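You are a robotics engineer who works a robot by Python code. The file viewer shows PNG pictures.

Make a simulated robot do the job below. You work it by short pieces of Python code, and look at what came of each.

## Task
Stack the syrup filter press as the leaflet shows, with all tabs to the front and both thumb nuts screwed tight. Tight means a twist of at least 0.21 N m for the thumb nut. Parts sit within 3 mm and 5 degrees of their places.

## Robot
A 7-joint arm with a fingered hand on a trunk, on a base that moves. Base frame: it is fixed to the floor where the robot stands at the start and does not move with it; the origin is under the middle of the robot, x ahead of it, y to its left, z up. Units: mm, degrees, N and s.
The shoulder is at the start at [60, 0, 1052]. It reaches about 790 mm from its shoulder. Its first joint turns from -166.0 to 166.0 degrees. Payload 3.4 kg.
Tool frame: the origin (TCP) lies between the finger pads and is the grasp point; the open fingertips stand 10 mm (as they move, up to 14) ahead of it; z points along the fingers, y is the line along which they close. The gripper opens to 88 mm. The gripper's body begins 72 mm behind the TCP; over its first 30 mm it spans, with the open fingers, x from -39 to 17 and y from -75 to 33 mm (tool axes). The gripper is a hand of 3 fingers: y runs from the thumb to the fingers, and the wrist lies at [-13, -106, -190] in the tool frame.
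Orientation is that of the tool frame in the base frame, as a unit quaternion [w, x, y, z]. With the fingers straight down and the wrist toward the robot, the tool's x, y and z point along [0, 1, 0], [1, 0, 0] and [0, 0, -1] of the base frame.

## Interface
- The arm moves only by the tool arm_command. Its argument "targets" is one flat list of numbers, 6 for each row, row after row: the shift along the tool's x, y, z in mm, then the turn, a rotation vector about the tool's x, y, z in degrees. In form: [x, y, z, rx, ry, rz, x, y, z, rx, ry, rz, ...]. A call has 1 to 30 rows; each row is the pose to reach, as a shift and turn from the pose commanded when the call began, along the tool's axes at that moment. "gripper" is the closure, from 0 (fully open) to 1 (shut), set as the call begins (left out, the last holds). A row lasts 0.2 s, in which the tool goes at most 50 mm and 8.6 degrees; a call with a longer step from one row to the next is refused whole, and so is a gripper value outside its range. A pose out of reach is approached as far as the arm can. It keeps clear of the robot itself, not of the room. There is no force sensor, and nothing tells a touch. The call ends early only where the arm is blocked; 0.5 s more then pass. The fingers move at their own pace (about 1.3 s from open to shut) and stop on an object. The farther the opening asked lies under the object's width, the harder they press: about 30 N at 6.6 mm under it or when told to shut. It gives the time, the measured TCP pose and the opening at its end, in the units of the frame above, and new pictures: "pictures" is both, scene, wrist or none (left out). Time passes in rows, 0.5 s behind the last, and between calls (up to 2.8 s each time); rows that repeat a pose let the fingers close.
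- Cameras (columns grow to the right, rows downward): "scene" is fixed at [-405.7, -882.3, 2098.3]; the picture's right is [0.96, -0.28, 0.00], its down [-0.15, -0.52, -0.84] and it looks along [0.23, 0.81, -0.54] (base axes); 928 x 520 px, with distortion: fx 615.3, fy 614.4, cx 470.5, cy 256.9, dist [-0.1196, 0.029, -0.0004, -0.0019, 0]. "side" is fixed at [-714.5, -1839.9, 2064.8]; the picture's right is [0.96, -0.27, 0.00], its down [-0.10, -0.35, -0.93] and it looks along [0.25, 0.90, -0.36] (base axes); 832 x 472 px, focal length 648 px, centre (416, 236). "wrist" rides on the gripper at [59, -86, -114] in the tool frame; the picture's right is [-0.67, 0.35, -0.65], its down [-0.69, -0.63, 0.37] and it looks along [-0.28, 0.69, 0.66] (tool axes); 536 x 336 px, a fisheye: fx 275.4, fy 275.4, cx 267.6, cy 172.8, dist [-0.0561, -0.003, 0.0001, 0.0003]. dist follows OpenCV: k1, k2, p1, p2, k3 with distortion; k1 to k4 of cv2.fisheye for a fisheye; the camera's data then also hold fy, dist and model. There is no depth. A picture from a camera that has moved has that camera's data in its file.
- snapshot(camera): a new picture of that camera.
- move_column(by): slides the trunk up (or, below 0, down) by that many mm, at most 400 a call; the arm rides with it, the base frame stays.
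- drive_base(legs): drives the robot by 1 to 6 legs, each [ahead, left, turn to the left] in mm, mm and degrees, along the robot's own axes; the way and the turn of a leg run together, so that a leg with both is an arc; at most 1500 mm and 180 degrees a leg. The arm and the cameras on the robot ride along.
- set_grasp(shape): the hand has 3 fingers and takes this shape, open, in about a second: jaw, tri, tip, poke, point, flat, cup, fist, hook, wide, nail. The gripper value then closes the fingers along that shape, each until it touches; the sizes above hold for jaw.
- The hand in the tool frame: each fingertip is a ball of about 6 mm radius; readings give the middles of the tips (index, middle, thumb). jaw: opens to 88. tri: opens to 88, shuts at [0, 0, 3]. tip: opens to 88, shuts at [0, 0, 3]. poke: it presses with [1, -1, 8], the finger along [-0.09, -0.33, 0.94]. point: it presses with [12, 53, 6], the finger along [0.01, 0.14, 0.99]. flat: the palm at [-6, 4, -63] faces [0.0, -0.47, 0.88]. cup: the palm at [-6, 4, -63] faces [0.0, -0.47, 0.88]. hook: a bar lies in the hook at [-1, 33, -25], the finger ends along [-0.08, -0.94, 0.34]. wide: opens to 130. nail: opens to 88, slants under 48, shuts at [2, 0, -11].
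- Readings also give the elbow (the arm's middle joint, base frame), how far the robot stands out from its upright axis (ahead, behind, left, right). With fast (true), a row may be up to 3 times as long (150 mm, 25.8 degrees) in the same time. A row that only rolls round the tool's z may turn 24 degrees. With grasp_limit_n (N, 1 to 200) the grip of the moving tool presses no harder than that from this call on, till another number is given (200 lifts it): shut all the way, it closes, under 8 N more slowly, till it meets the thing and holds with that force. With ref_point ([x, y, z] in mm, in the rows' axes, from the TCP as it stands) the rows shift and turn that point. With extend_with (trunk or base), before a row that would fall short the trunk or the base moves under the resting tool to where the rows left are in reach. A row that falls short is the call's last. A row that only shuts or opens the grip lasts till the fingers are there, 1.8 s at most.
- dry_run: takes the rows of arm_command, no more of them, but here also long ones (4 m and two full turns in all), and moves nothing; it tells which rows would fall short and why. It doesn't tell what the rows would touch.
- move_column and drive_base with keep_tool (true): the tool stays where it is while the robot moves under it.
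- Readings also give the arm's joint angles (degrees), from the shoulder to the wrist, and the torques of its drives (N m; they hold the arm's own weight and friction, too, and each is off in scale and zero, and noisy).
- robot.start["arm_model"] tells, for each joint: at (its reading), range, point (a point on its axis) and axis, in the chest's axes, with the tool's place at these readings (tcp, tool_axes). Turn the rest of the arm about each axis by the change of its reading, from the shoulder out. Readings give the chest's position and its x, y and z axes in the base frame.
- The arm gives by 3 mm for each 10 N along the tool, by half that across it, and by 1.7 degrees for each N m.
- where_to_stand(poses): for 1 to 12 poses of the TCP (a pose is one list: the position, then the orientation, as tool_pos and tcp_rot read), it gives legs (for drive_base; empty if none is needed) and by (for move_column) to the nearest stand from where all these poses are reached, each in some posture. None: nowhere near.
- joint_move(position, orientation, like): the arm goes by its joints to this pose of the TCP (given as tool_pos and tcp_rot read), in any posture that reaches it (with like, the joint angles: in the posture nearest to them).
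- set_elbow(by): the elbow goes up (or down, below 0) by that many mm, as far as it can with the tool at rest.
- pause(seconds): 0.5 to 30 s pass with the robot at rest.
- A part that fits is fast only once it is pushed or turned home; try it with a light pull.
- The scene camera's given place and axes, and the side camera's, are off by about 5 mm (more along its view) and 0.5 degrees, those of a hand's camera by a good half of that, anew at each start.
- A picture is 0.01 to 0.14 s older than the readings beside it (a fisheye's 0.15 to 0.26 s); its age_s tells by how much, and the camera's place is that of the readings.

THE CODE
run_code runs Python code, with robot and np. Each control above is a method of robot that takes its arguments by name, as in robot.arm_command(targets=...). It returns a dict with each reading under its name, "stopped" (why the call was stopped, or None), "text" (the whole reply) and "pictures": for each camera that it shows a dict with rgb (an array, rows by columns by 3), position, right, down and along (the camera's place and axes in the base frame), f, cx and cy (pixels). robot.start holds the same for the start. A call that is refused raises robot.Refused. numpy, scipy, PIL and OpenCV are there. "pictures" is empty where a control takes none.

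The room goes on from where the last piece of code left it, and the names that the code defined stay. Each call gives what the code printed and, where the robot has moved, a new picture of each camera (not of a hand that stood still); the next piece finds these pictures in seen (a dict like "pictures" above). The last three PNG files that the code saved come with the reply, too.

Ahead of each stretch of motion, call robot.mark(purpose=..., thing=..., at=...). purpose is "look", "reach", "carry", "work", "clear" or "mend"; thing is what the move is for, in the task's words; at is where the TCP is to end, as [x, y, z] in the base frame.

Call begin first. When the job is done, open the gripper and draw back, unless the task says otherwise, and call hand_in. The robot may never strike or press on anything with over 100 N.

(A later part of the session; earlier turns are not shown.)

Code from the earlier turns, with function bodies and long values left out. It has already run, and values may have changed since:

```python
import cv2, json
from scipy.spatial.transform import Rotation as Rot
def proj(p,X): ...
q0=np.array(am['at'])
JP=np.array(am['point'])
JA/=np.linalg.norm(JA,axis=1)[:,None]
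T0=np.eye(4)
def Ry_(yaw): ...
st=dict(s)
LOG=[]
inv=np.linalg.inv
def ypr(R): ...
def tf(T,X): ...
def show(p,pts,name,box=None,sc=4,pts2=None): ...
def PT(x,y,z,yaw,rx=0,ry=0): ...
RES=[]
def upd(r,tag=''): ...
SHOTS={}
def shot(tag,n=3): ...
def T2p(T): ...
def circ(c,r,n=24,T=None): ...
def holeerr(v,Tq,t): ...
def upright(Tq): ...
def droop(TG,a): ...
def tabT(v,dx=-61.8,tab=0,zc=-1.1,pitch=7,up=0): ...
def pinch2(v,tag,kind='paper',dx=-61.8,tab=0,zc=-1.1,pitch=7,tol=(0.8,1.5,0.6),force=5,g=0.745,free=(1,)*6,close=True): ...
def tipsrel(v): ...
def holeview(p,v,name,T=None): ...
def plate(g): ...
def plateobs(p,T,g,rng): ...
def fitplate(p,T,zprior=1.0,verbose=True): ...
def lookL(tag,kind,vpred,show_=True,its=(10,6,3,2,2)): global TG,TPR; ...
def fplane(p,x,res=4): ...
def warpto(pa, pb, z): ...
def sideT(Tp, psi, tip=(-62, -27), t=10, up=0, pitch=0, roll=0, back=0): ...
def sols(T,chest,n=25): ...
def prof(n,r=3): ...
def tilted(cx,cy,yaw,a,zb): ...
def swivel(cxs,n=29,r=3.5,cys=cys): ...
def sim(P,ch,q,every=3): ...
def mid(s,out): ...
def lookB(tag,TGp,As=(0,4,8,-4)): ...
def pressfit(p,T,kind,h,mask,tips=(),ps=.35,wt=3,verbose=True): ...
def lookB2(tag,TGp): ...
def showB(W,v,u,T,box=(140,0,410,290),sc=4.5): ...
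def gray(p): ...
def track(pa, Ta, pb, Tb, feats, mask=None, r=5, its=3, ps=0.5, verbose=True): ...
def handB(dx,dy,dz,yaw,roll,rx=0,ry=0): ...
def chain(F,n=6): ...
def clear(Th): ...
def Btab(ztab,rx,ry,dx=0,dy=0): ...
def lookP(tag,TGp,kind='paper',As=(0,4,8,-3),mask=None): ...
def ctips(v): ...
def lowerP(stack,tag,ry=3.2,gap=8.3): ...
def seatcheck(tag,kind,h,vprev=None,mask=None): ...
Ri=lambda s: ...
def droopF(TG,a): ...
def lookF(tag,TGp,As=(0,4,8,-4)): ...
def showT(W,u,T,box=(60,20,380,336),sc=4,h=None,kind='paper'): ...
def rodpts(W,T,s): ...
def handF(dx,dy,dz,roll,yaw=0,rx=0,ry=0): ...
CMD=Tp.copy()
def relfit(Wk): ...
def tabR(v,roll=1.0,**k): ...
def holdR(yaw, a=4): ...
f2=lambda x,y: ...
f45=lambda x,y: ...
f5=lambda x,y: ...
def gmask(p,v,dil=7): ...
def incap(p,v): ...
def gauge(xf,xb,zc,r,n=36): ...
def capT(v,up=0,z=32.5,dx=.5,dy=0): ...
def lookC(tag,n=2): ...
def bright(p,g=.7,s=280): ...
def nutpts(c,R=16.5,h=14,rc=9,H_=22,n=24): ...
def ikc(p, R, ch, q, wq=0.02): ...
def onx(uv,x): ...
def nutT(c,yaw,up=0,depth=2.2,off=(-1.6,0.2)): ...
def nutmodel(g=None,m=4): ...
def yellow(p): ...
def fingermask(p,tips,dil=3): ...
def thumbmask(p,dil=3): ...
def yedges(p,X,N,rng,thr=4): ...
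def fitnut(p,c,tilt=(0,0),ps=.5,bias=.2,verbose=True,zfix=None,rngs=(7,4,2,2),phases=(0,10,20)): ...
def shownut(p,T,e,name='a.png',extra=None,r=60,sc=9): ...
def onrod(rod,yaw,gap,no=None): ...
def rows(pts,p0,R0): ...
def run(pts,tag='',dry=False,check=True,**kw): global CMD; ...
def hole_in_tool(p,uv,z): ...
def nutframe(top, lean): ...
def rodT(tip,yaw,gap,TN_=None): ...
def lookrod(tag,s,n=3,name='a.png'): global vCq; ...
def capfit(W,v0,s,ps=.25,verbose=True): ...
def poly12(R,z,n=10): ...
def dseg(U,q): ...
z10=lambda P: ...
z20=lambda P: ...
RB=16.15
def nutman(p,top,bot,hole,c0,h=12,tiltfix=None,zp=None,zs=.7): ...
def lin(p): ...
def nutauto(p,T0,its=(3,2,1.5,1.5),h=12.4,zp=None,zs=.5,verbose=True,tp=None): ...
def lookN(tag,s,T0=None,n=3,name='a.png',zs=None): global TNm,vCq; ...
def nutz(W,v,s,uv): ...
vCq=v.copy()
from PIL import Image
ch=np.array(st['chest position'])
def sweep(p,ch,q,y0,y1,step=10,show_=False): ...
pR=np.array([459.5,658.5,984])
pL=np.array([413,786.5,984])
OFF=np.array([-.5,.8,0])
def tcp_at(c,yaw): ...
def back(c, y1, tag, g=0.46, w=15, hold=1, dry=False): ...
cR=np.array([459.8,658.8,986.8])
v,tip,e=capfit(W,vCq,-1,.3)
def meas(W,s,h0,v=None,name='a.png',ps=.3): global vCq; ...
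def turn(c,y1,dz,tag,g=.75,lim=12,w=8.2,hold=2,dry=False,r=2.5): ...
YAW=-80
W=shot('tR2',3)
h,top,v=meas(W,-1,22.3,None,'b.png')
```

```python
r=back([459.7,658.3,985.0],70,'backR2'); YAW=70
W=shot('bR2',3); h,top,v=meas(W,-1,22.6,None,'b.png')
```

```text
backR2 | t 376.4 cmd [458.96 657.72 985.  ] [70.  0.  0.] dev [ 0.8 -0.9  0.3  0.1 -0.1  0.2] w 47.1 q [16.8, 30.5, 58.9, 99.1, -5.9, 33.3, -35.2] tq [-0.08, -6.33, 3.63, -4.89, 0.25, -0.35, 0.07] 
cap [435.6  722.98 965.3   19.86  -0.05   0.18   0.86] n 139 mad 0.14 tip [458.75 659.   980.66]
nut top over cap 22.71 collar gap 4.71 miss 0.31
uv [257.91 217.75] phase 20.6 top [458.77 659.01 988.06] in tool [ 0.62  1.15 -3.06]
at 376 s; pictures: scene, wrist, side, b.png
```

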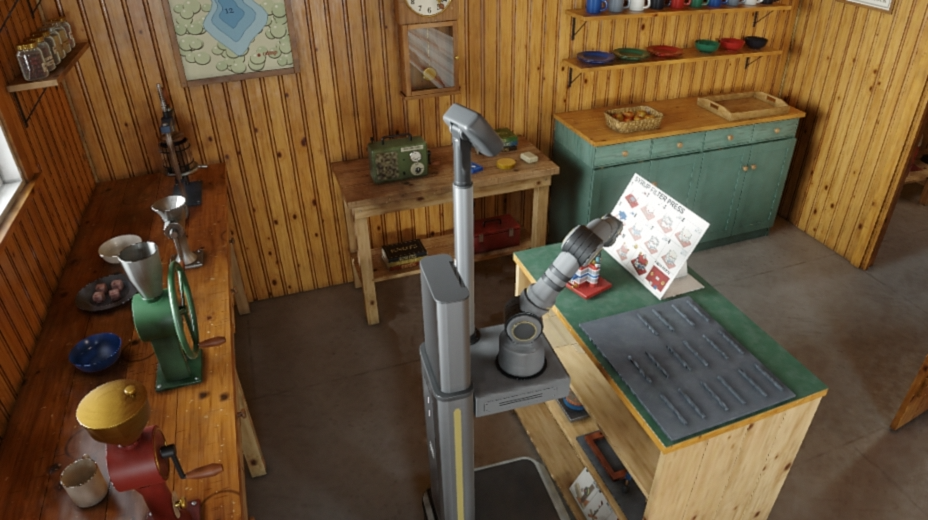

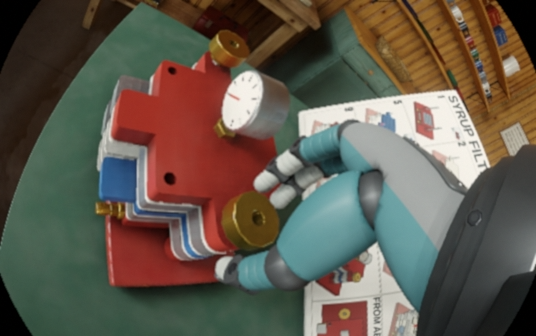

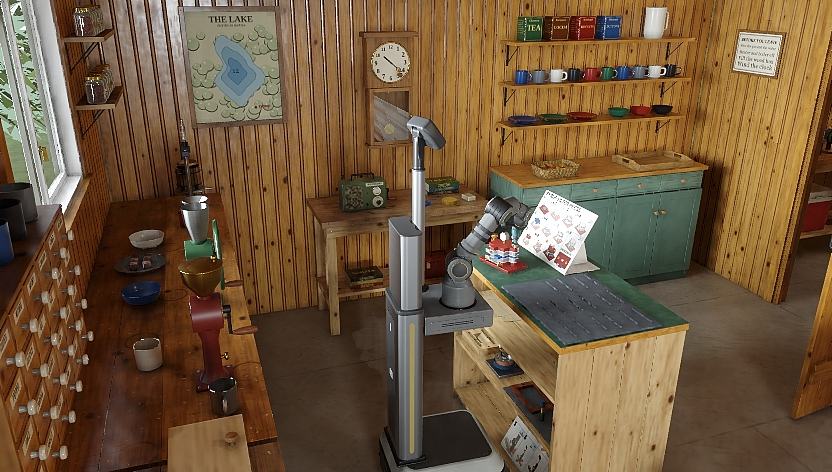

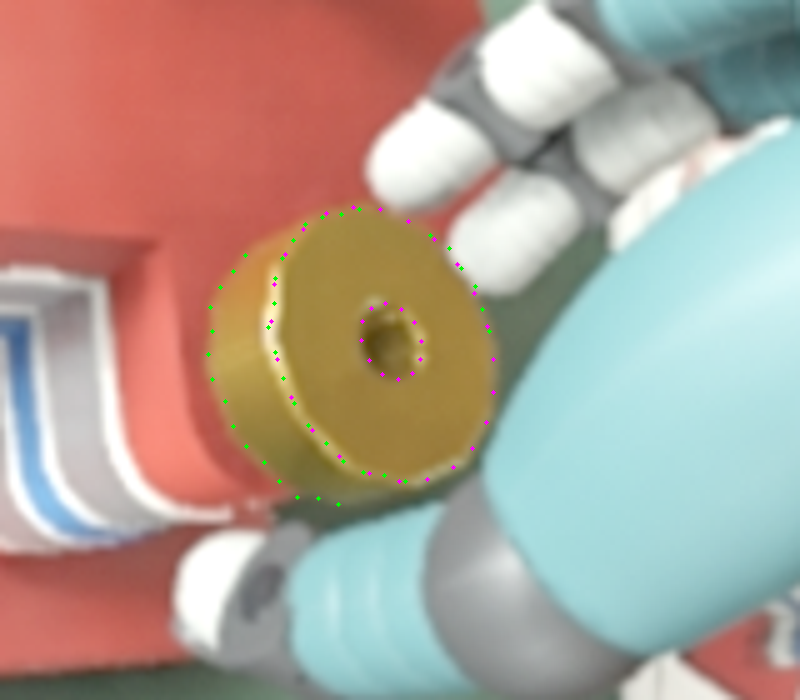

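```python
def nutfit2(W,v,s,h0,ph0,its=(2,1.5,1.5),free=False):
    T0_=PT(*v)@PT(0,s*68.05,h0,ph0-v[3]); T_,e2=nutauto(W,T0_,its=its,verbose=False,tp=.1,zp=T0_[2,3],zs=.1)
    return T_,e2
import io,contextlib
for tag,ph in(('bR1',13.7),('bR2',20.6)):
    W=SHOTS[tag]
    for ps in(.3,.1,.02):
        v,tip,e=capfit(W,vCq,-1,ps,False); T_,e2=nutfit2(W,v,-1,22.8,ph); uv=proj(W,T_[:3,3][None])[0]; print(tag,ps,v.round(2),uv.round(2),round(T2p(T_)[3]%30,1),end=' '); nutz(W,v,-1,uv)
ims=[]
for tag in('bR1','bR2'):
    W=SHOTS[tag]; v,tip,e=capfit(W,vCq,-1,.1,False); Tc=PT(*v)
    # resample on the vertical plane through the rod facing the camera
    a=tf(Tc,[0,-68.05,0])[0]; d=W['position']-a; d[2]=0; d/=np.linalg.norm(d); t=np.array([-d[1],d[0],0])
    U,Z=np.meshgrid(np.arange(-35,35,.1),np.arange(45,-35,-.1)); X=a+U[...,None]*t+Z[...,None]*np.array([0,0,1.])
    uv=proj(W,X.reshape(-1,3)).reshape(*U.shape,2).astype(np.float32); im=cv2.remap(bright(W,.6,290)['rgb'],uv[...,0],uv[...,1],cv2.INTER_CUBIC); ims.append(im)
im=np.concatenate(ims,1); im[::50]=(im[::50]*.6).astype(np.uint8); Image.fromarray(im).save('a.png')
Image.fromarray(np.clip(128+2*(ims[1].astype(int)-ims[0]),0,255).astype(np.uint8)).save('b.png')
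show(bright(SHOTS['bR2'],.6,290),None,'c.png',(180,15,280,95),10)
```

```text
bR1 0.3 [436.51 721.9  965.04  19.91   0.06   0.32] [256.92 221.63] 14.3 nut top over cap 23.19 collar gap 5.19 miss 0.35
bR1 0.1 [436.5  721.86 965.09  19.9    0.03   0.3 ] [256.94 221.63] 14.3 nut top over cap 23.17 collar gap 5.17 miss 0.35
bR1 0.02 [436.49 721.85 965.27  19.85  -0.     0.01] [257.02 221.6 ] 14.4 nut top over cap 23.21 collar gap 5.21 miss 0.29
bR2 0.3 [435.6  722.98 965.3   19.86  -0.05   0.18] [258.09 217.73] 20.9 nut top over cap 22.85 collar gap 4.85 miss 0.28
bR2 0.1 [435.6  723.02 965.29  19.86  -0.03   0.12] [258.09 217.73] 20.8 nut top over cap 22.87 collar gap 4.87 miss 0.25
bR2 0.02 [435.57 723.01 965.36  19.86  -0.     0.  ] [258.1  217.73] 20.9 nut top over cap 22.91 collar gap 4.91 miss 0.24
at 376 s; pictures: a.png, b.png, c.png
```

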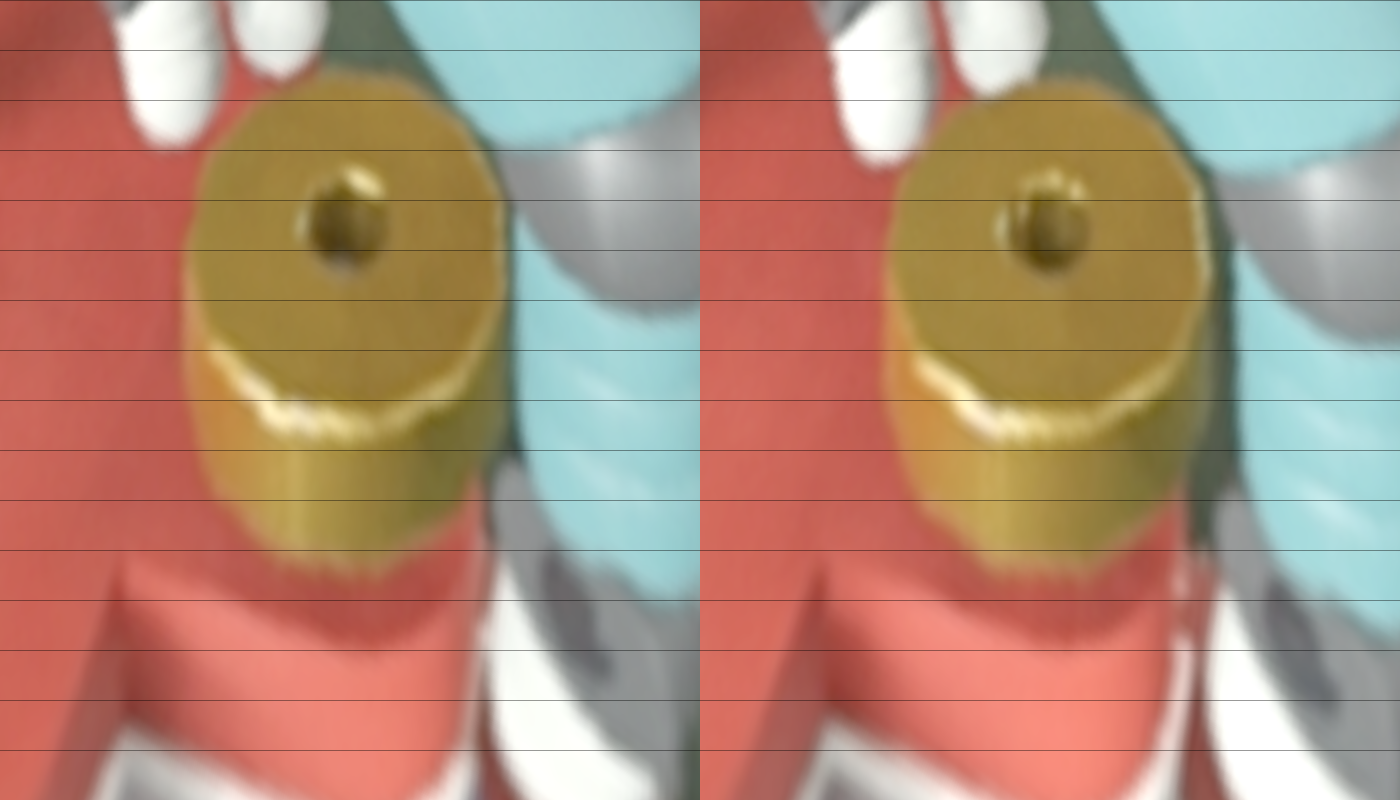

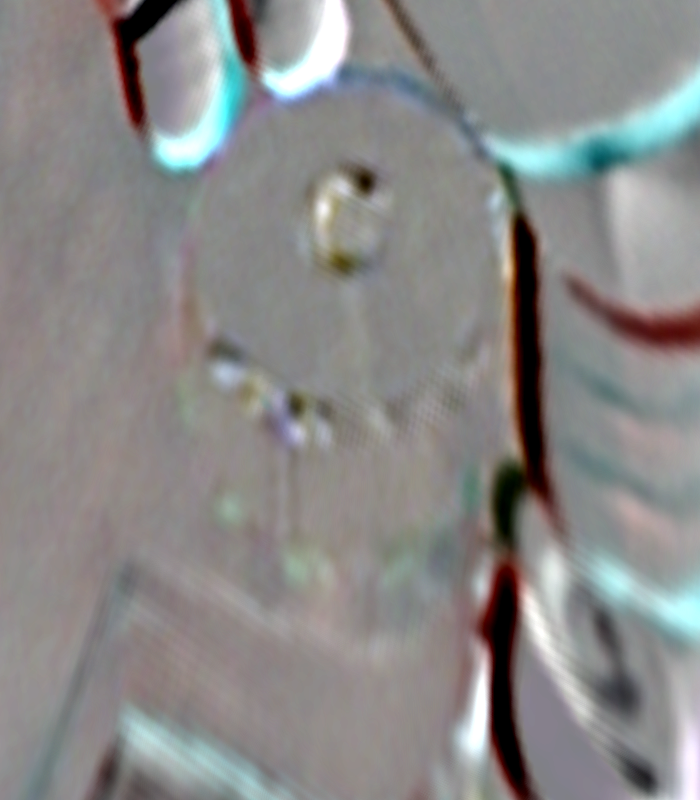

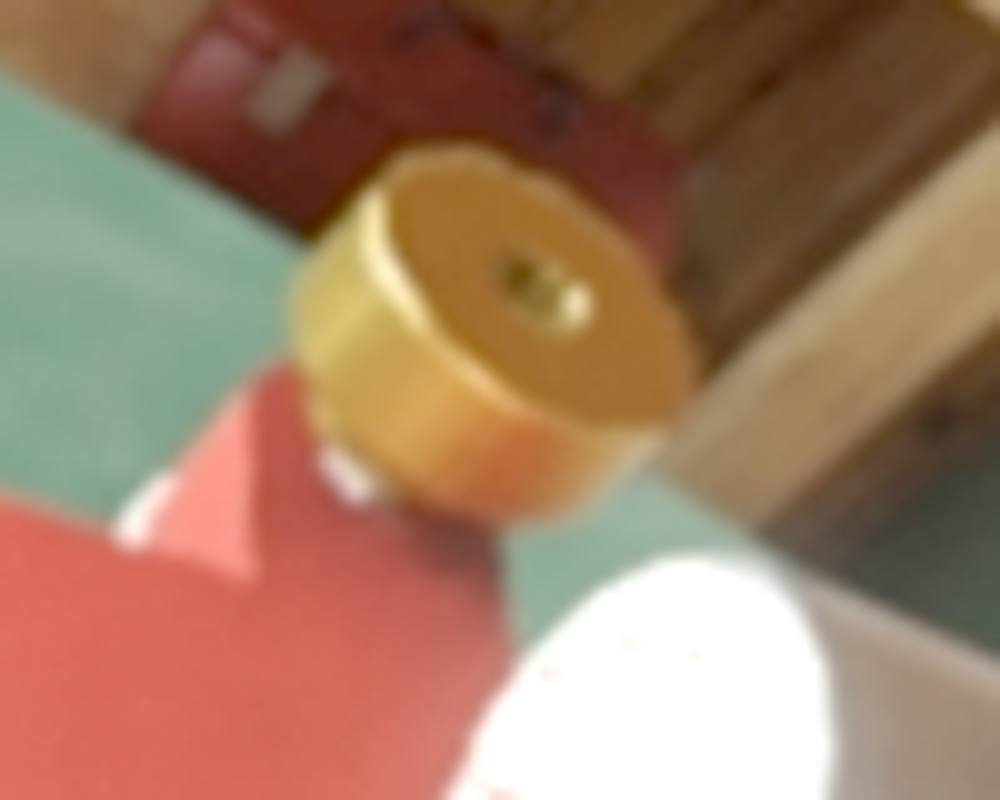

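```python
def topface(W,s,h,v=None):
    if v is None: v,tip,e=capfit(W,vCq,s,.1,False)
    a=tf(PT(*v),[0,s*68.05,h])[0]; Y,X=np.meshgrid(np.arange(18,-18,-.06),np.arange(18,-18,-.06)); P=a+np.stack([X,Y,0*X],-1)
    uv=proj(W,P.reshape(-1,3)).reshape(*X.shape,2).astype(np.float32); im=cv2.remap(W['rgb'].astype(np.float32),uv[...,0],uv[...,1],cv2.INTER_CUBIC)
    g=im.sum(2); rr=np.hypot(X,Y); m=(rr>6)&(rr<14); A=np.c_[np.ones(m.sum()),X[m],Y[m]]; c=np.linalg.lstsq(A,g[m],rcond=None)[0]; g=g/(c[0]+c[1]*X+c[2]*Y)
    return np.clip(128+(g-1)*1800,0,255).astype(np.uint8)
W2=shot('bR2',8)
Image.fromarray(np.concatenate([topface(SHOTS['bR1'],-1,23.2),topface(W2,-1,22.9)],1)).save('a.png')
for l in LOG[-40:]:
    y=ypr(l[2][:3,:3]); print(l[0],np.round(y), l[1]['joint angles'][4:],l[1]['joint torques'][4:],l[1]['grip_width'])
```

```text
downP4 [173.   0.  -8.] [7.1, 100.8, 152.8] [-0.01, 0.02, 0.03] 22.3
reP4 [176.  -1.  -8.] [5.3, 101.1, 150.2] [-0.23, 0.31, -0.02] 36.6
fixP4 [176.  -1.  -8.] [5.2, 101.3, 150.0] [-0.14, 0.3, 0.03] 36.6
gripP4 [176.  -1.  -8.] [5.2, 101.3, 150.0] [-0.2, 0.4, 0.02] 26.6
liftP4 [176.  -1.  -8.] [5.0, 103.4, 150.2] [-0.21, 0.49, 0.04] 26.6
halfP4 [-90.  -2.  -9.] [-28.0, 84.4, 130.7] [-0.4, 0.26, 0.02] 25.6
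toPress [-71.  -1.  -2.] [-33.2, 107.8, 132.5] [-0.43, 0.25, 0.02] 26.1
alignP4 [-70.  -1.  -3.] [-33.8, 106.0, 132.5] [-0.47, 0.36, -0.01] 26.2
insertP4 [-70.  -1.  -4.] [-33.1, 105.3, 132.4] [-0.41, 0.22, 0.05] 26.2
lowerP4 [-70.  -1.  -3.] [-34.7, 102.4, 135.5] [-0.2, 0.54, 0.02] 26.0
relP4 [-70.  -1.  -3.] [-34.6, 102.4, 135.6] [-0.33, 0.3, 0.02] 36.6
preC [4. 0. 0.] [-21.8, 37.4, 14.8] [0.05, -0.39, 0.02] 40.3
atC [4. 0. 0.] [-22.5, 32.1, 15.2] [-0.04, -0.42, 0.04] 40.3
gripC [4. 0. 0.] [-22.5, 32.0, 15.3] [-0.01, -0.52, 0.06] 18.1
liftC [4. 0. 0.] [-21.2, 33.8, 14.4] [0.09, -0.77, 0.02] 17.4
toPress [20.  0. -0.] [-41.2, 52.0, 52.9] [-0.58, -0.6, 0.07] 17.3
alignC [20.  1. -1.] [-43.9, 48.7, 56.5] [-0.69, -0.52, 0.11] 17.4
insertC [20.  1. -1.] [-45.2, 46.6, 58.2] [-0.59, -0.42, 0.03] 13.6
seatC [20.  1.  1.] [-47.9, 43.4, 61.3] [0.69, 0.31, -0.1] 13.3
relC [20.  1.  1.] [-46.7, 44.2, 60.0] [-0.36, -0.27, 0.04] 41.6
preN1 [-62.   0.   0.] [-44.1, 37.2, 74.4] [-0.24, -0.06, 0.07] 43.1
atN1 [-62.   0.   0.] [-45.9, 34.4, 78.1] [-0.3, -0.15, 0.05] 43.1
gripN1 [-62.   0.   0.] [-45.9, 34.3, 78.1] [-0.25, -0.11, 0.03] 25.0
liftN1 [-60.   0.   0.] [-44.2, 35.8, 73.9] [-0.34, -0.19, 0.03] 24.7
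toRodL [115.   0.   0.] [-26.7, 68.6, -55.5] [0.48, -0.31, 0.09] 24.6
overL [115.  -3.  -1.] [-27.8, 64.8, -56.3] [0.64, -0.26, -0.02] 24.0
onL [115.  -3.  -2.] [-28.1, 62.7, -56.5] [0.49, -0.19, 0.04] 21.7
startL [55. -0. -3.] [-38.8, 33.6, 22.7] [-0.17, -0.49, 0.07] 22.2
turnL [-30.  -0.  -4.] [-48.6, 94.5, 96.1] [-0.08, 0.28, -0.02] 23.2
relL [-30.  -0.  -4.] [-48.5, 94.5, 96.2] [-0.52, 0.06, 0.03] 40.8
preN2 [-62.   0.   0.] [-25.1, 33.6, 52.9] [-0.22, -0.3, 0.07] 44.4
atN2 [-62.   0.   0.] [-26.0, 30.4, 55.7] [-0.14, -0.19, 0.03] 44.4
gripN2 [-62.   0.   0.] [-26.0, 30.4, 55.8] [-0.19, -0.2, 0.0] 27.8
liftN2 [-60.   0.   0.] [-25.4, 32.2, 52.5] [-0.12, -0.25, -0.02] 26.5
toRodR [68. -0. -0.] [-9.9, 34.2, -28.8] [0.29, -0.39, 0.02] 26.8
onR [68. -0.  0.] [-10.3, 32.7, -29.1] [0.34, -0.45, -0.01] 26.8
turnR [-75.  -0.   0.] [-37.2, 103.2, 128.7] [-0.74, -0.22, 0.16] 25.8
backR1 [70.  0.  0.] [-9.0, 33.5, -32.5] [0.24, -0.33, 0.07] 46.5
turnR2 [-80.   0.   0.] [-32.6, 105.5, 130.2] [-1.05, -0.01, 0.2] 26.8
backR2 [70.  0.  0.] [-5.9, 33.3, -35.2] [0.25, -0.35, 0.07] 47.1
at 376 s; pictures: a.png
```

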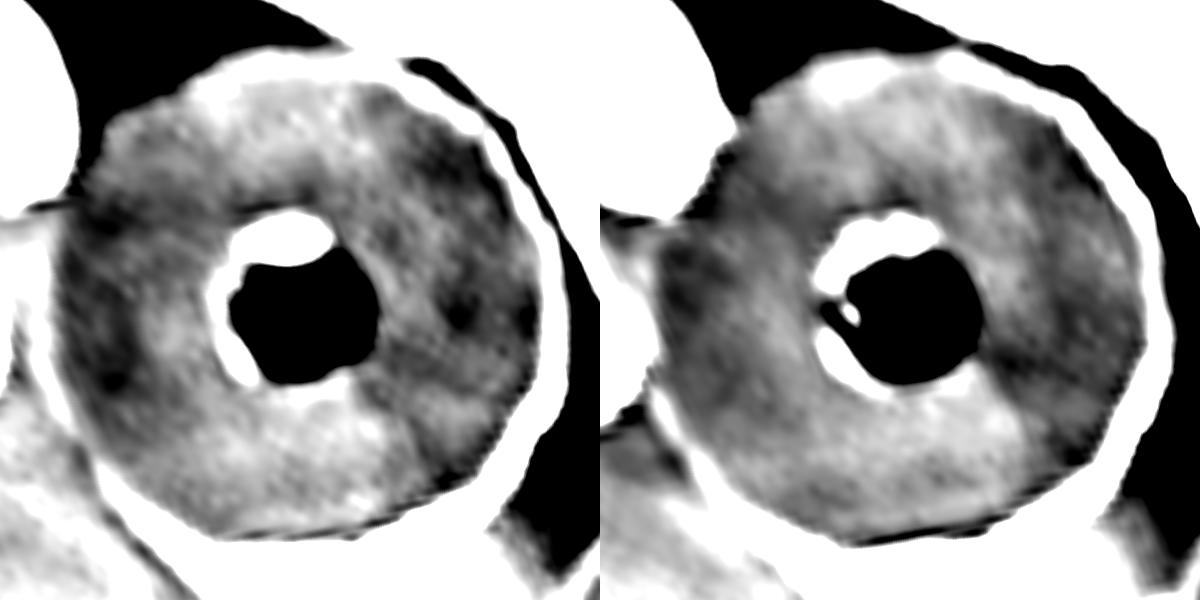

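```python
def frames(q):
    T=np.eye(4); Rs=[];pts=[];axs=[]
    for i in range(7):
        pts.append(T[:3,:3]@JP[i]+T[:3,3]); axs.append(T[:3,:3]@JA[i])
        R=Rot.from_rotvec(JA[i]*np.radians(q[i]-q0[i])).as_matrix(); M=np.eye(4); M[:3,:3]=R; M[:3,3]=JP[i]-R@JP[i]; T=T@M; Rs.append(T[:3,:3].copy())
    return Rs,np.array(pts),np.array(axs),T@T0
def feat(q,j):
    Rs,pts,axs,T=frames(q); g=np.array([0,0,1.])
    return np.r_[1,np.concatenate([np.cross(Rs[i].T,g)@axs[j] for i in range(j,7)])]
LG=[l for l in LOG if 'joint torques' in l[1]]
Q=np.array([l[1]['joint angles'] for l in LG]); TQ=np.array([l[1]['joint torques'] for l in LG]); Wd=np.array([l[1]['grip_width'] for l in LG]); print(len(Q))
GM=[]; RS=np.zeros_like(TQ)
for j in range(7):
    A=np.array([feat(q,j) for q in Q]); w=np.ones(len(Q)); fs=[.12,.25,.15,.15,.06,.06,.03][j]
    for it in range(30):
        c=np.linalg.solve((A*w[:,None]).T@A+1e-4*np.eye(A.shape[1]),(A*w[:,None]).T@TQ[:,j]); r_=TQ[:,j]-A@c; w=1/(1+(r_/fs)**2)**1.5
    GM.append(c); RS[:,j]=r_
SD=1.48*np.median(abs(RS),0); print(SD.round(3))
def jac(q):
    Rs,pts,axs,T=frames(q); return np.c_[np.cross(axs,T[:3,3]-pts)/1000,axs],T
def wrench(q,tq,full=False):
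    r_=np.array(tq)-[feat(q,j)@GM[j] for j in range(7)]; J,T=jac(q)
    pr=np.array([30,30,30,.1,.1,3.]) ; A=np.r_[J/SD[:,None],np.diag(1/pr)]; b=np.r_[r_/SD,np.zeros(6)]
    x=np.linalg.lstsq(A,b,rcond=None)[0]; sd=np.sqrt(np.diag(np.linalg.inv(A.T@A))); return x,sd,r_
for l in LG[-24:]:
    x,sd,r_=wrench(np.array(l[1]['joint angles']),l[1]['joint torques']); print(l[0].ljust(8),'F',x[:3].round(1),'M',x[3:].round(2),'sdMz',sd[5].round(3),'res',r_.round(2))
```

```text
174
[0.25 0.47 0.35 0.42 0.1  0.09 0.04]
alignC   F [0.7 0.7 4.1] M [-0.06 -0.04 -0.09] sdMz 0.074 res [-0.2  -1.51  0.05 -2.31 -0.41 -0.3   0.08]
insertC  F [-0.1 -0.2  4.9] M [-0.03 -0.01  0.01] sdMz 0.074 res [-0.08 -2.06  0.28 -2.14 -0.32 -0.21  0.  ]
seatC    F [  1.    1.2 -15.5] M [0.09 0.07 0.11] sdMz 0.075 res [ 0.15  6.62 -1.29  6.06  0.95  0.52 -0.13]
relC     F [ 1.1  0.8 -1.3] M [-0.02 -0.02 -0.02] sdMz 0.075 res [-0.    0.6  -0.45  0.06 -0.1  -0.06  0.01]
preN1    F [-0.6  1.1  0.9] M [-0.04 -0.   -0.06] sdMz 0.074 res [-0.49 -0.46  0.15  0.31  0.01  0.06  0.04]
atN1     F [ 0.9 -0.6 -0.7] M [-0.03  0.02 -0.03] sdMz 0.073 res [ 0.02  0.48 -0.09 -0.39 -0.07 -0.05  0.02]
gripN1   F [0.  0.  0.6] M [-0.  0. -0.] sdMz 0.073 res [ 0.   -0.26  0.04 -0.3  -0.03 -0.01  0.  ]
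liftN1   F [ 0.  -0.2  1. ] M [-0.   -0.01  0.02] sdMz 0.074 res [ 0.1  -0.73 -0.02 -0.12 -0.11 -0.07  0.  ]
toRodL   F [-0.4  0.8 -0.3] M [-0.03 -0.03 -0.07] sdMz 0.078 res [-0.47 -0.05  0.03 -0.01  0.01 -0.08  0.06]
overL    F [ 0.1 -0.3  1.1] M [0.04 0.03 0.08] sdMz 0.084 res [ 0.2  -0.13  0.38 -0.06  0.16 -0.   -0.05]
onL      F [-0.  -0.3  0.2] M [-0.    0.02  0.01] sdMz 0.084 res [ 0.05  0.14  0.04 -0.37  0.02  0.07  0.01]
startL   F [0.2 0.5 0.6] M [-0.02 -0.03 -0.06] sdMz 0.083 res [-0.24 -0.49 -0.25 -0.41 -0.08 -0.12  0.04]
turnL    F [-2.  -0.3 -1.1] M [-0.01 -0.01 -0.01] sdMz 0.076 res [-0.77  0.73  0.74  0.69  0.42  0.22 -0.05]
relL     F [-0.2  0.1  0.1] M [-0.01 -0.02 -0.  ] sdMz 0.075 res [-0.11 -0.06  0.17  0.09 -0.03  0.    0.  ]
preN2    F [0.3 0.1 0. ] M [-0.04  0.   -0.04] sdMz 0.077 res [-0.25 -0.15 -0.23  0.3  -0.04 -0.05  0.04]
atN2     F [ 0.1  0.1 -0.2] M [-0.    0.02 -0.02] sdMz 0.077 res [-0.09  0.34 -0.03 -0.3   0.02  0.04  0.  ]
gripN2   F [-0.1  0.   0.5] M [0.   0.02 0.02] sdMz 0.077 res [ 0.02  0.01 -0.03 -0.51 -0.03  0.03 -0.03]
liftN2   F [-0.4  0.7  1.3] M [0.02 0.01 0.05] sdMz 0.077 res [-0.22 -0.43  0.31 -0.81  0.05  0.   -0.05]
toRodR   F [-0.1 -0.4  1.2] M [0.01 0.02 0.03] sdMz 0.085 res [ 0.09 -0.1   0.03 -0.58  0.07 -0.03 -0.01]
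onR      F [ 0.1 -0.3  1.2] M [0.05 0.03 0.06] sdMz 0.085 res [ 0.32  0.06  0.33 -0.23  0.12 -0.1  -0.04]
turnR    F [ 2.4  0.7 -1.4] M [-0.05 -0.04 -0.06] sdMz 0.077 res [ 0.35  0.82 -0.73 -0.2  -0.31 -0.45  0.13]
backR1   F [-0.   0.1 -0.4] M [-0.   -0.01 -0.06] sdMz 0.084 res [ 0.01 -0.03 -0.18  0.17  0.    0.01  0.04]
turnR2   F [ 2.8 -0.8 -0.6] M [-0.07 -0.06 -0.06] sdMz 0.077 res [ 0.9   0.61 -1.44 -0.24 -0.63 -0.25  0.17]
backR2   F [ 0.2  0.2 -0.7] M [-0.01 -0.   -0.06] sdMz 0.084 res [-0.06 -0.01 -0.39  0.04 -0.01 -0.02  0.04]
at 376 s; pictures: none, as the robot has not moved
```

```python
q=np.array(st['joint angles'])
for xb,yb in((26,350),(10,460),(0,490),(0,520),(-20,540)):
    c=ch+[xb-26,yb-350,0]; res=[]
    for p in(pR,pL):
        qq=np.array([-40,10,0,110,-30,40,30.]); qq,_=ikc(p,Ry_(25),c,qq); qq,_=ikc(p,Ry_(25),c,qq)
        A=sweep(p,c,qq,25,-185); B=sweep(p,c,qq,25,245)
        lo=[o_[0] for o_ in A if o_[2]<.6 and o_[3]>8]; hi=[o_[0] for o_ in B if o_[2]<.6 and o_[3]>8]
        res.append((min(lo),max(hi),round(min(abs(o_[1][5]) for o_ in A+B))))
    print(xb,yb,[[int(a) for a in r_] for r_ in res])
r=robot.snapshot(camera='wrist'); print(r.keys()); print(r.get('joint torques'), robot.snapshot(camera='wrist').get('joint torques'))
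```

```text
26 350 [[-75, 155, 23], [-45, 135, 29]]
10 460 [[-105, 155, 21], [-75, 165, 22]]
0 490 [[-115, 155, 21], [-85, 165, 22]]
0 520 [[-125, 155, 20], [-95, 165, 21]]
-20 540 [[-125, 145, 21], [-95, 165, 21]]
dict_keys(['stopped', 'text', 'taken', 'pictures'])
None None
at 376 s; pictures: none, as the robot has not moved
```

```python
robot.mark(purpose='work',thing='thumb nut',at=[459.,658.,985.])
r=robot.drive_base(legs=[[-24,170,0]],keep_tool=True); upd(r,'drive520'); print(r['text'][:600])
W=shot('bR2b',3); h,top,v=meas(W,-1,22.8,None,'b.png')
```

```text
drive520 | t 380.6 cmd [458.96 657.72 985.  ] [70.  0.  0.] dev [ 0.6 -8.3  0.6 -0.  -0.2 -0. ] w 47.1 q [55.5, 32.4, 74.4, 107.1, 0.4, 42.3, -60.0] tq [-0.3, -4.73, 3.93, -4.52, 0.36, -0.22, 0.06] 
clock: 380.6
tool_pos: [459.6, 649.4, 985.6]
tcp_rot: [0.002, 0.174, 0.985, 0.0]
grip_width: 47.1
shape: jaw
fingertips: [[5.3, 30.2, 3.1], [-10.3, 30.3, 3.4], [-0.3, -30.6, 2.0]]
joint angles: [55.5, 32.4, 74.4, 107.1, 0.4, 42.3, -60.0]
joint torques: [-0.3, -4.73, 3.93, -4.52, 0.36, -0.22, 0.06]
elbow: [171.4, 411.2, 1269.8]
trunk travel left (down, up): [-527.0, 63.0]
robot x, y, heading: [1.6, 512.4, -0.2]
stands out: [496.0, 265.0, 280.0, 280.0]
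chest position: [-1.2, 514.0, 1053.7]
chest axes: [[1.0, -0.005, 0.0002], [0.005, 1.0, -0.0005], [-0.0002, 0.0005, 1.0]]
cap [435.37 724.25 967.74  21.65   2.86   1.45   1.69] n 107 mad 0.33 tip [461.05 660.5  979.62]
nut top over cap 23.89 collar gap 5.89 miss 2.03
uv [261.08 214.47] phase 29.7 top [461.41 660.18 988.2 ] in tool [-1.46  3.15 -3.2 ]
at 381 s; pictures: scene, wrist, side, b.png
```

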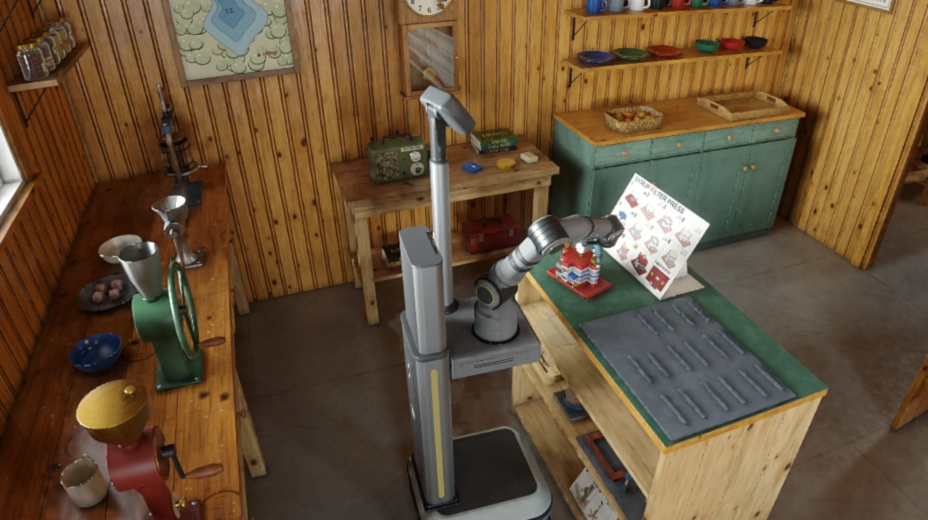

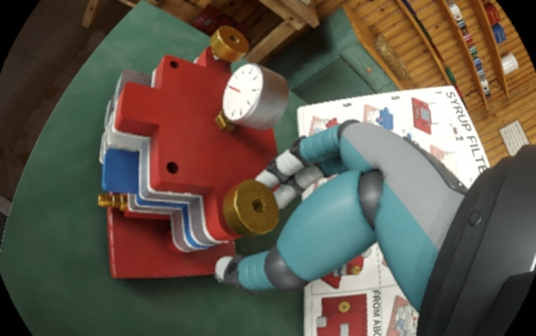

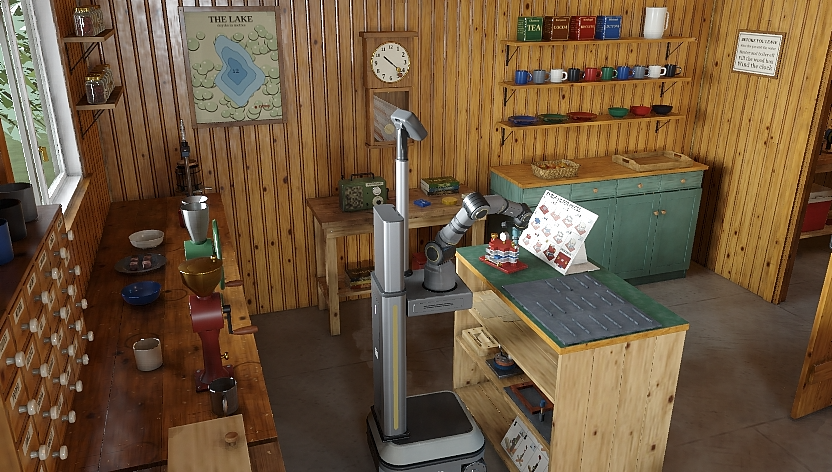

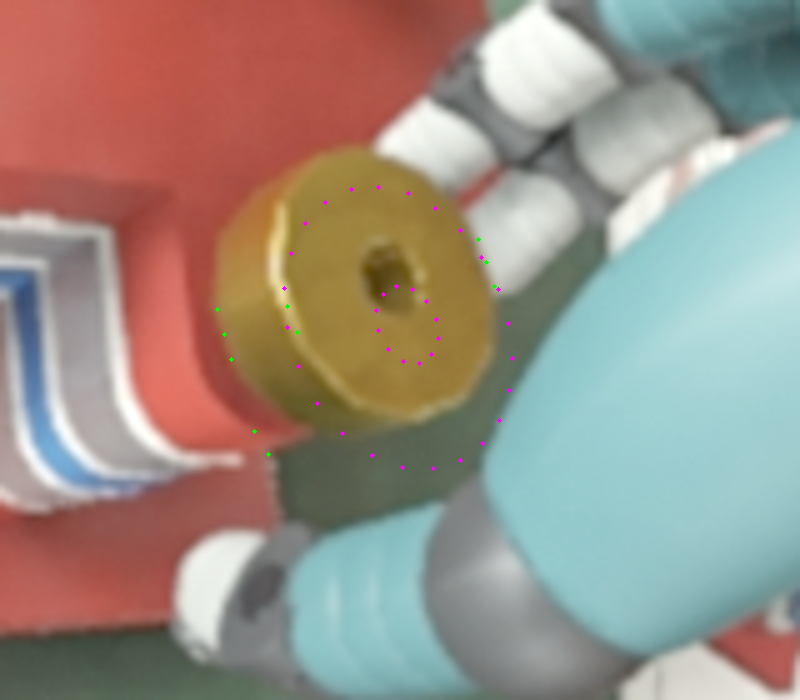

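```python
CMD[:3,3]=[459.4,649.8,985.3]
print(wrench(np.array(st['joint angles']),st['joint torques'])[0].round(2))
vCq=np.array([436.,722.8,965.2,19.9,0,0.1])
W=shot('bR2b',3); v,tip,e=capfit(W,vCq,-1,.3); vCq=v.copy(); h,top,v=meas(W,-1,22.8,None,'b.png')
```

```text
[ 0.38  0.53 -1.55 -0.01  0.01 -0.04]
cap [435.1  722.43 965.37  20.23  -0.03   0.19   0.86] n 142 mad 0.18 tip [458.68 658.6  980.7 ]
cap [435.09 722.43 965.35  20.24  -0.04   0.22   0.88] n 140 mad 0.18 tip [458.69 658.61 980.69]
nut top over cap 22.62 collar gap 4.62 miss 0.51
uv [258.22 205.12] phase 20.3 top [458.71 658.63 988.01] in tool [ 3.67  8.06 -2.71]
at 381 s; pictures: b.png
```

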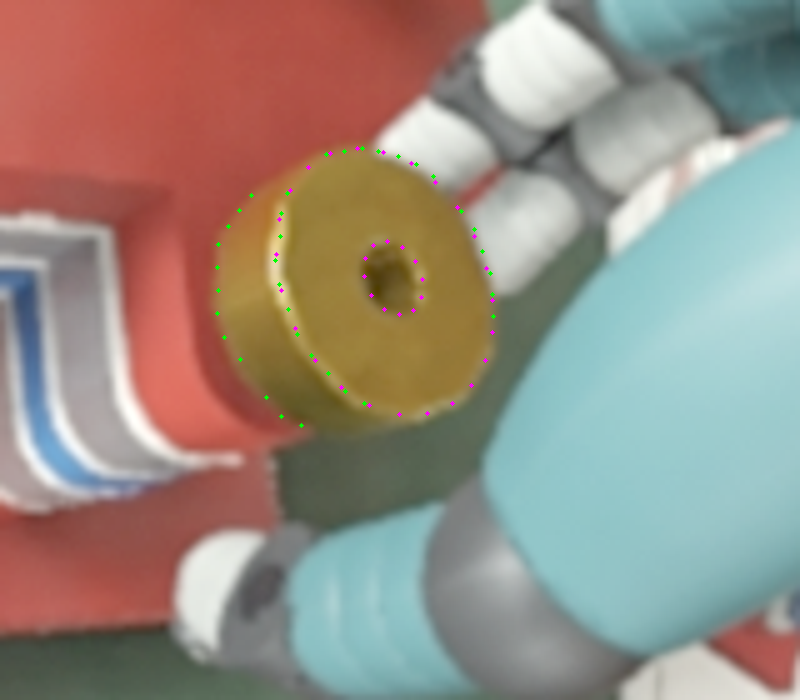

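```python
cR=np.array([458.9,658.6,985.2])
run([(tcp_at(cR,70),Ry_(70))],'centre')
def stroke(c,y1,dz,tag,**kw):
    global YAW
    r=turn(c,y1,dz,tag,**kw); YAW=y1; x,sd,_=wrench(np.array(st['joint angles']),st['joint torques']); print('  F',x[:3].round(1),'Mz',x[5].round(2),'+-',sd[5].round(2),'tips',st['fingertips']); return r
r=stroke(cR,-125,-1.0,'turnR3',hold=3)
W=shot('tR3',2); show(bright(W,.6,290),None,'a.png',(180,150,340,290),5)
```

```text
centre | t 382.0 cmd [458.16 658.02 985.2 ] [70.  0.  0.] dev [-0.3 -0.3 -0.7 -0.1 -0.1 -0. ] w 47.1 q [54.0, 32.0, 74.1, 107.4, 0.5, 41.4, -58.9] tq [-0.26, -4.59, 3.97, -4.94, 0.32, -0.23, 0.06] 
turnR3 | t 389.2 cmd [459.77 658.97 984.2 ] [-125.    0.    0.] dev [ 1.1 -0.6  0.3 -0.1 -0.1 -0.2] w 25.2 q [-14.9, 44.8, 23.5, 62.2, -28.9, 111.1, 160.5] tq [-1.34, -9.92, 3.05, -5.5, 0.48, 0.2, 0.01] 
  F [-0.5  3.7  1.1] Mz -0.13 +- 0.07 tips [[6.8, 17.7, 2.6], [-8.4, 19.3, 3.1], [0.9, -17.9, 2.5]]
at 389 s; pictures: scene, wrist, side, a.png
```

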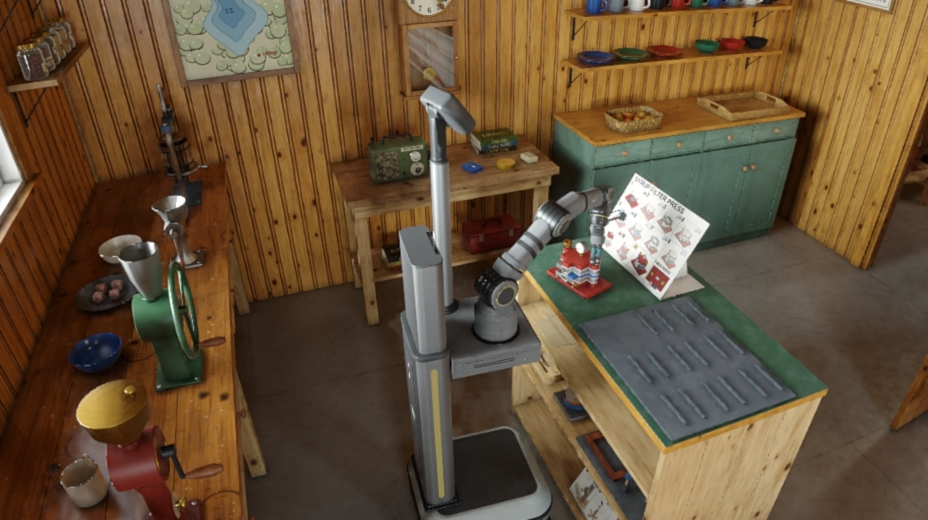

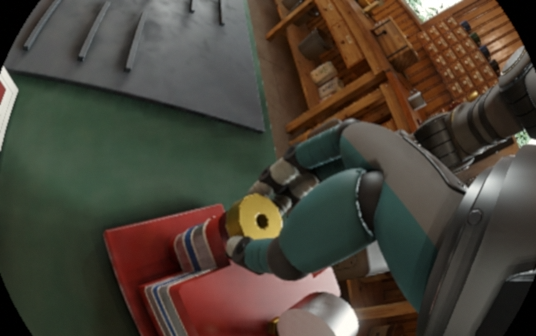

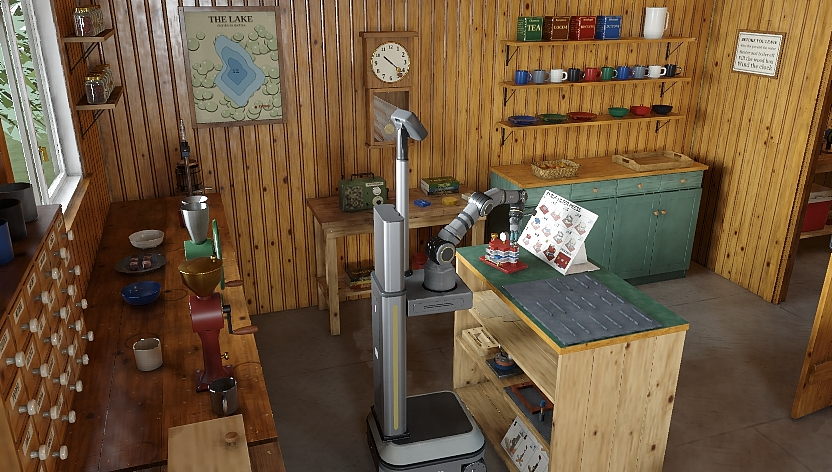

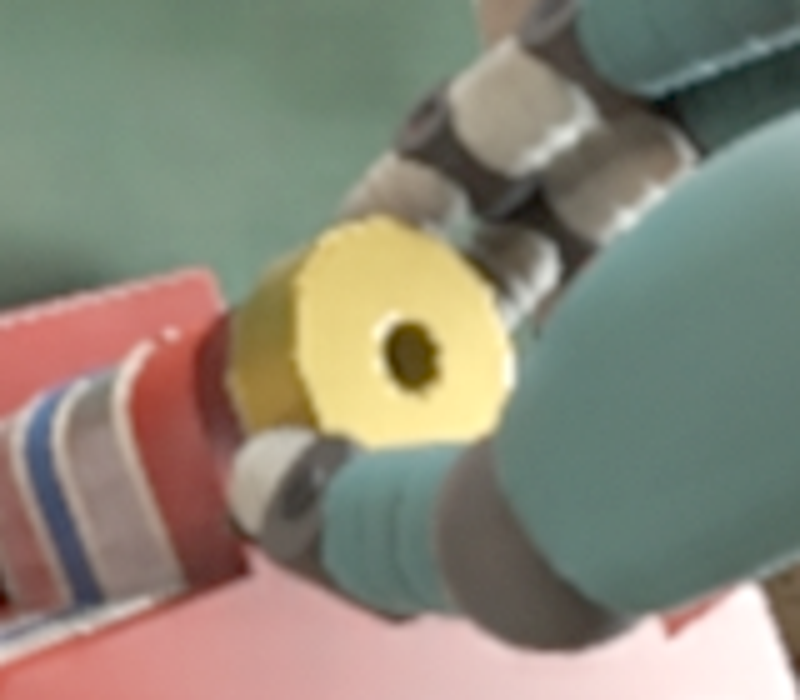

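```python
print(hole_in_tool(W,(261.8,221.0),-3).round(2),hole_in_tool(W,(261.8,221.0),-5).round(2))
r=back([458.9,658.6,984.8],70,'backR3'); YAW=70
W=shot('bR3',3); h,top,v=meas(W,-1,22.2,None,'b.png')
T_,e2=nutfit2(W,v,-1,h,T2p(np.eye(4))[3]+20.6-190+210); uv=proj(W,T_[:3,3][None])[0]; print(round(T2p(T_)[3]%30,1)); nutz(W,v,-1,uv)
```

```text
[-2.19  1.54 -3.  ] [-1.13 -0.02 -5.  ]
backR3 | t 392.9 cmd [458.16 658.02 984.8 ] [70.  0.  0.] dev [ 1.1 -1.1 -1.   0.2 -0.3 -0.3] w 45.6 q [17.4, 14.2, 26.4, 107.5, 36.9, 47.5, -85.4] tq [-0.14, -5.51, 1.08, -5.48, 0.37, 0.08, 0.07] 
cap [435.15 721.98 966.83  20.57  -0.01   0.31   0.81] n 139 mad 0.14 tip [459.13 658.3  982.14]
nut top over cap 22.26 collar gap 4.26 miss 0.51
uv [260.71 219.26] phase 9.9 top [459.17 658.31 989.1 ] in tool [-0.85  0.62 -4.3 ]
10.0
nut top over cap 22.32 collar gap 4.32 miss 0.49
at 393 s; pictures: scene, wrist, side, b.png
```

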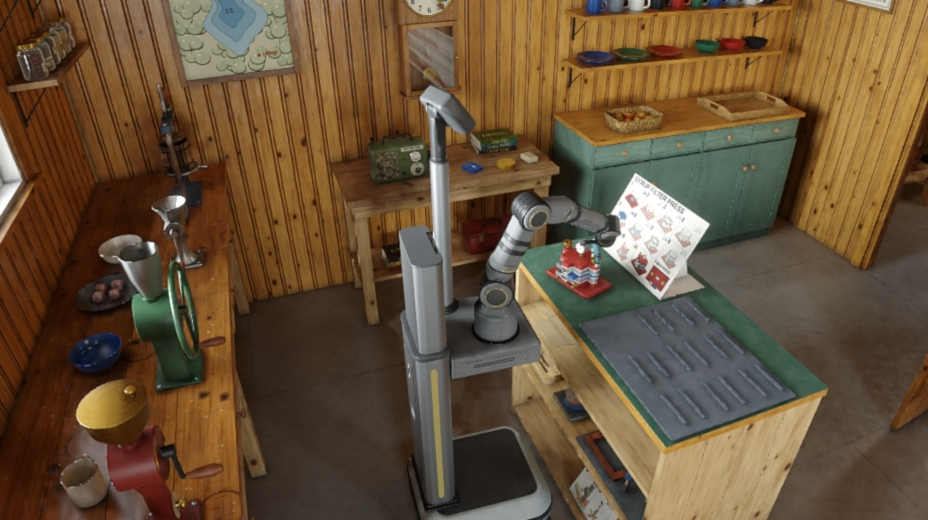

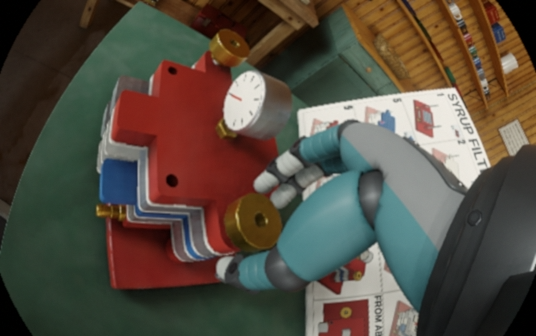

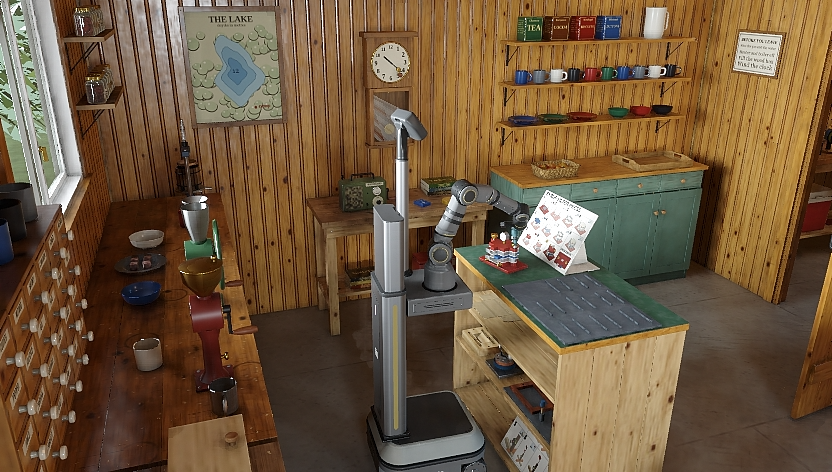

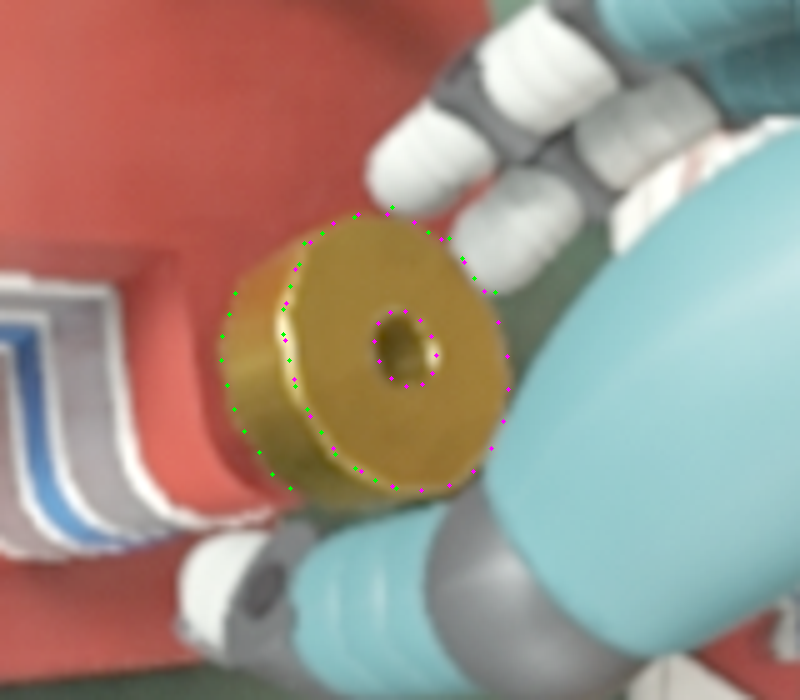

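```python
def quiet(f,*a,**k):
    with contextlib.redirect_stdout(io.StringIO()): return f(*a,**k)
def roll(p,y1,tag,g,w,hold,lim=None,r=3,dry=False):
    global YAW
    y0=YAW; n=int(np.ceil(abs(y1-y0)/w+r-1)); p=np.array(p,float)
    pts=[(p,Ry_(y0))]*hold+[(p,Ry_(y0+(y1-y0)*u)) for u in prof(n,r)]
    kw=dict(gripper=g); 
    if lim: kw['grasp_limit_n']=lim
    if dry: return run(pts,tag,True)
    with contextlib.redirect_stdout(io.StringIO()) as b:
        try: r_=run(pts,tag,**kw)
        except Exception as e: err=e; r_=None
    if r_ is None: print(b.getvalue()); raise err
    YAW=y1; x,sd,_=wrench(np.array(st['joint angles']),st['joint torques'])
    print(tag,'t',st['clock'],'dev',RES[-1][1].round(1),'w',st['grip_width'],'F',x[:3].round(1),'Mz',x[5].round(2),'J7',st['joint torques'][6],'q',np.round(st['joint angles'])); return x
HIST=[]
def check(tag,s,h0,name=None):
    global vCq
    W=shot(tag,2); v,tip,e=capfit(W,vCq,s,.3,False); vCq=v.copy()
    with contextlib.redirect_stdout(io.StringIO()) as b: h,top,v=meas(W,s,h0,v,name)
    print('   ',b.getvalue().replace('\n',' | '),'cap',v.round(1),len(e)); HIST.append((tag,h,top)); return h,top
pT=np.array([458.9,657.9,985.6]); hN=22.26
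for i in(4,5,6):
    roll(pT,-125,f'turnR{i}',.75,11,3,12)
    pT[2]-=.4
    roll(pT,70,f'backR{i}',.46,16,1)
    hN,top=check(f'bR{i}',-1,hN-.42,'b.png')
```

```text
turnR4 t 398.0 dev [ 1.   0.8 -0.5 -0.2 -0.4  0.2] w 24.9 F [ 2.6 -5.3  2.5] Mz 0.02 J7 0.3 q [-20.  43.  15.  63. -24. 109. 158.]
backR4 t 402.8 dev [ 1.3 -0.1 -0.5  0.1 -0.1 -0.4] w 47.6 F [-0.1 -0.   0. ] Mz 0.04 J7 0.02 q [ 13.  14.  22. 107.  38.  48. -86.]
    nut top over cap 20.96 collar gap 2.96 miss 0.37 | uv [256.45 220.82] phase 20.3 top [458.93 657.69 987.03] in tool [-0.1  -0.19 -1.83] |  cap [434.7 721.3 966.1  20.8   0.    0.3] 147
turnR5 t 408.5 dev [-1.1  2.3 -0.5  0.  -0.3 -0. ] w 24.2 F [3.7 0.  2.2] Mz -0.09 J7 0.18 q [-21.  43.  12.  63. -23. 109. 157.]
backR5 t 413.3 dev [ 1.   0.7  0.6 -0.  -0.2 -0.4] w 47.3 F [-0.3  0.5 -0.8] Mz -0.0 J7 0.07 q [ 14.  14.  22. 107.  38.  48. -86.]
    nut top over cap 20.25 collar gap 2.25 miss 0.3 | uv [254.83 221.39] phase 11.2 top [458.36 657.38 985.95] in tool [ 0.33 -0.68 -1.15] |  cap [434.1 721.  965.7  20.8  -0.    0.3] 144
turnR6 t 418.9 dev [-1.   1.4  0.1 -0.1 -0.4  0.1] w 24.8 F [ 3.4 -2.6  0.8] Mz 0.02 J7 0.18 q [-21.  42.  12.  64. -23. 109. 157.]
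backR6 t 423.8 dev [ 1.6  1.2 -0.  -0.  -0.2 -0.3] w 47.3 F [ 0.  -0.3  0.3] Mz 0.11 J7 -0.04 q [ 13.  14.  22. 107.  38.  48. -86.]
    nut top over cap 19.42 collar gap 1.42 miss 0.51 | uv [255.05 221.02] phase 3.5 top [458.73 657.58 985.36] in tool [ 0.05 -0.36 -0.96] |  cap [434.4 721.1 966.   20.8   0.    0.4] 142
at 424 s; pictures: scene, wrist, side, b.png
```

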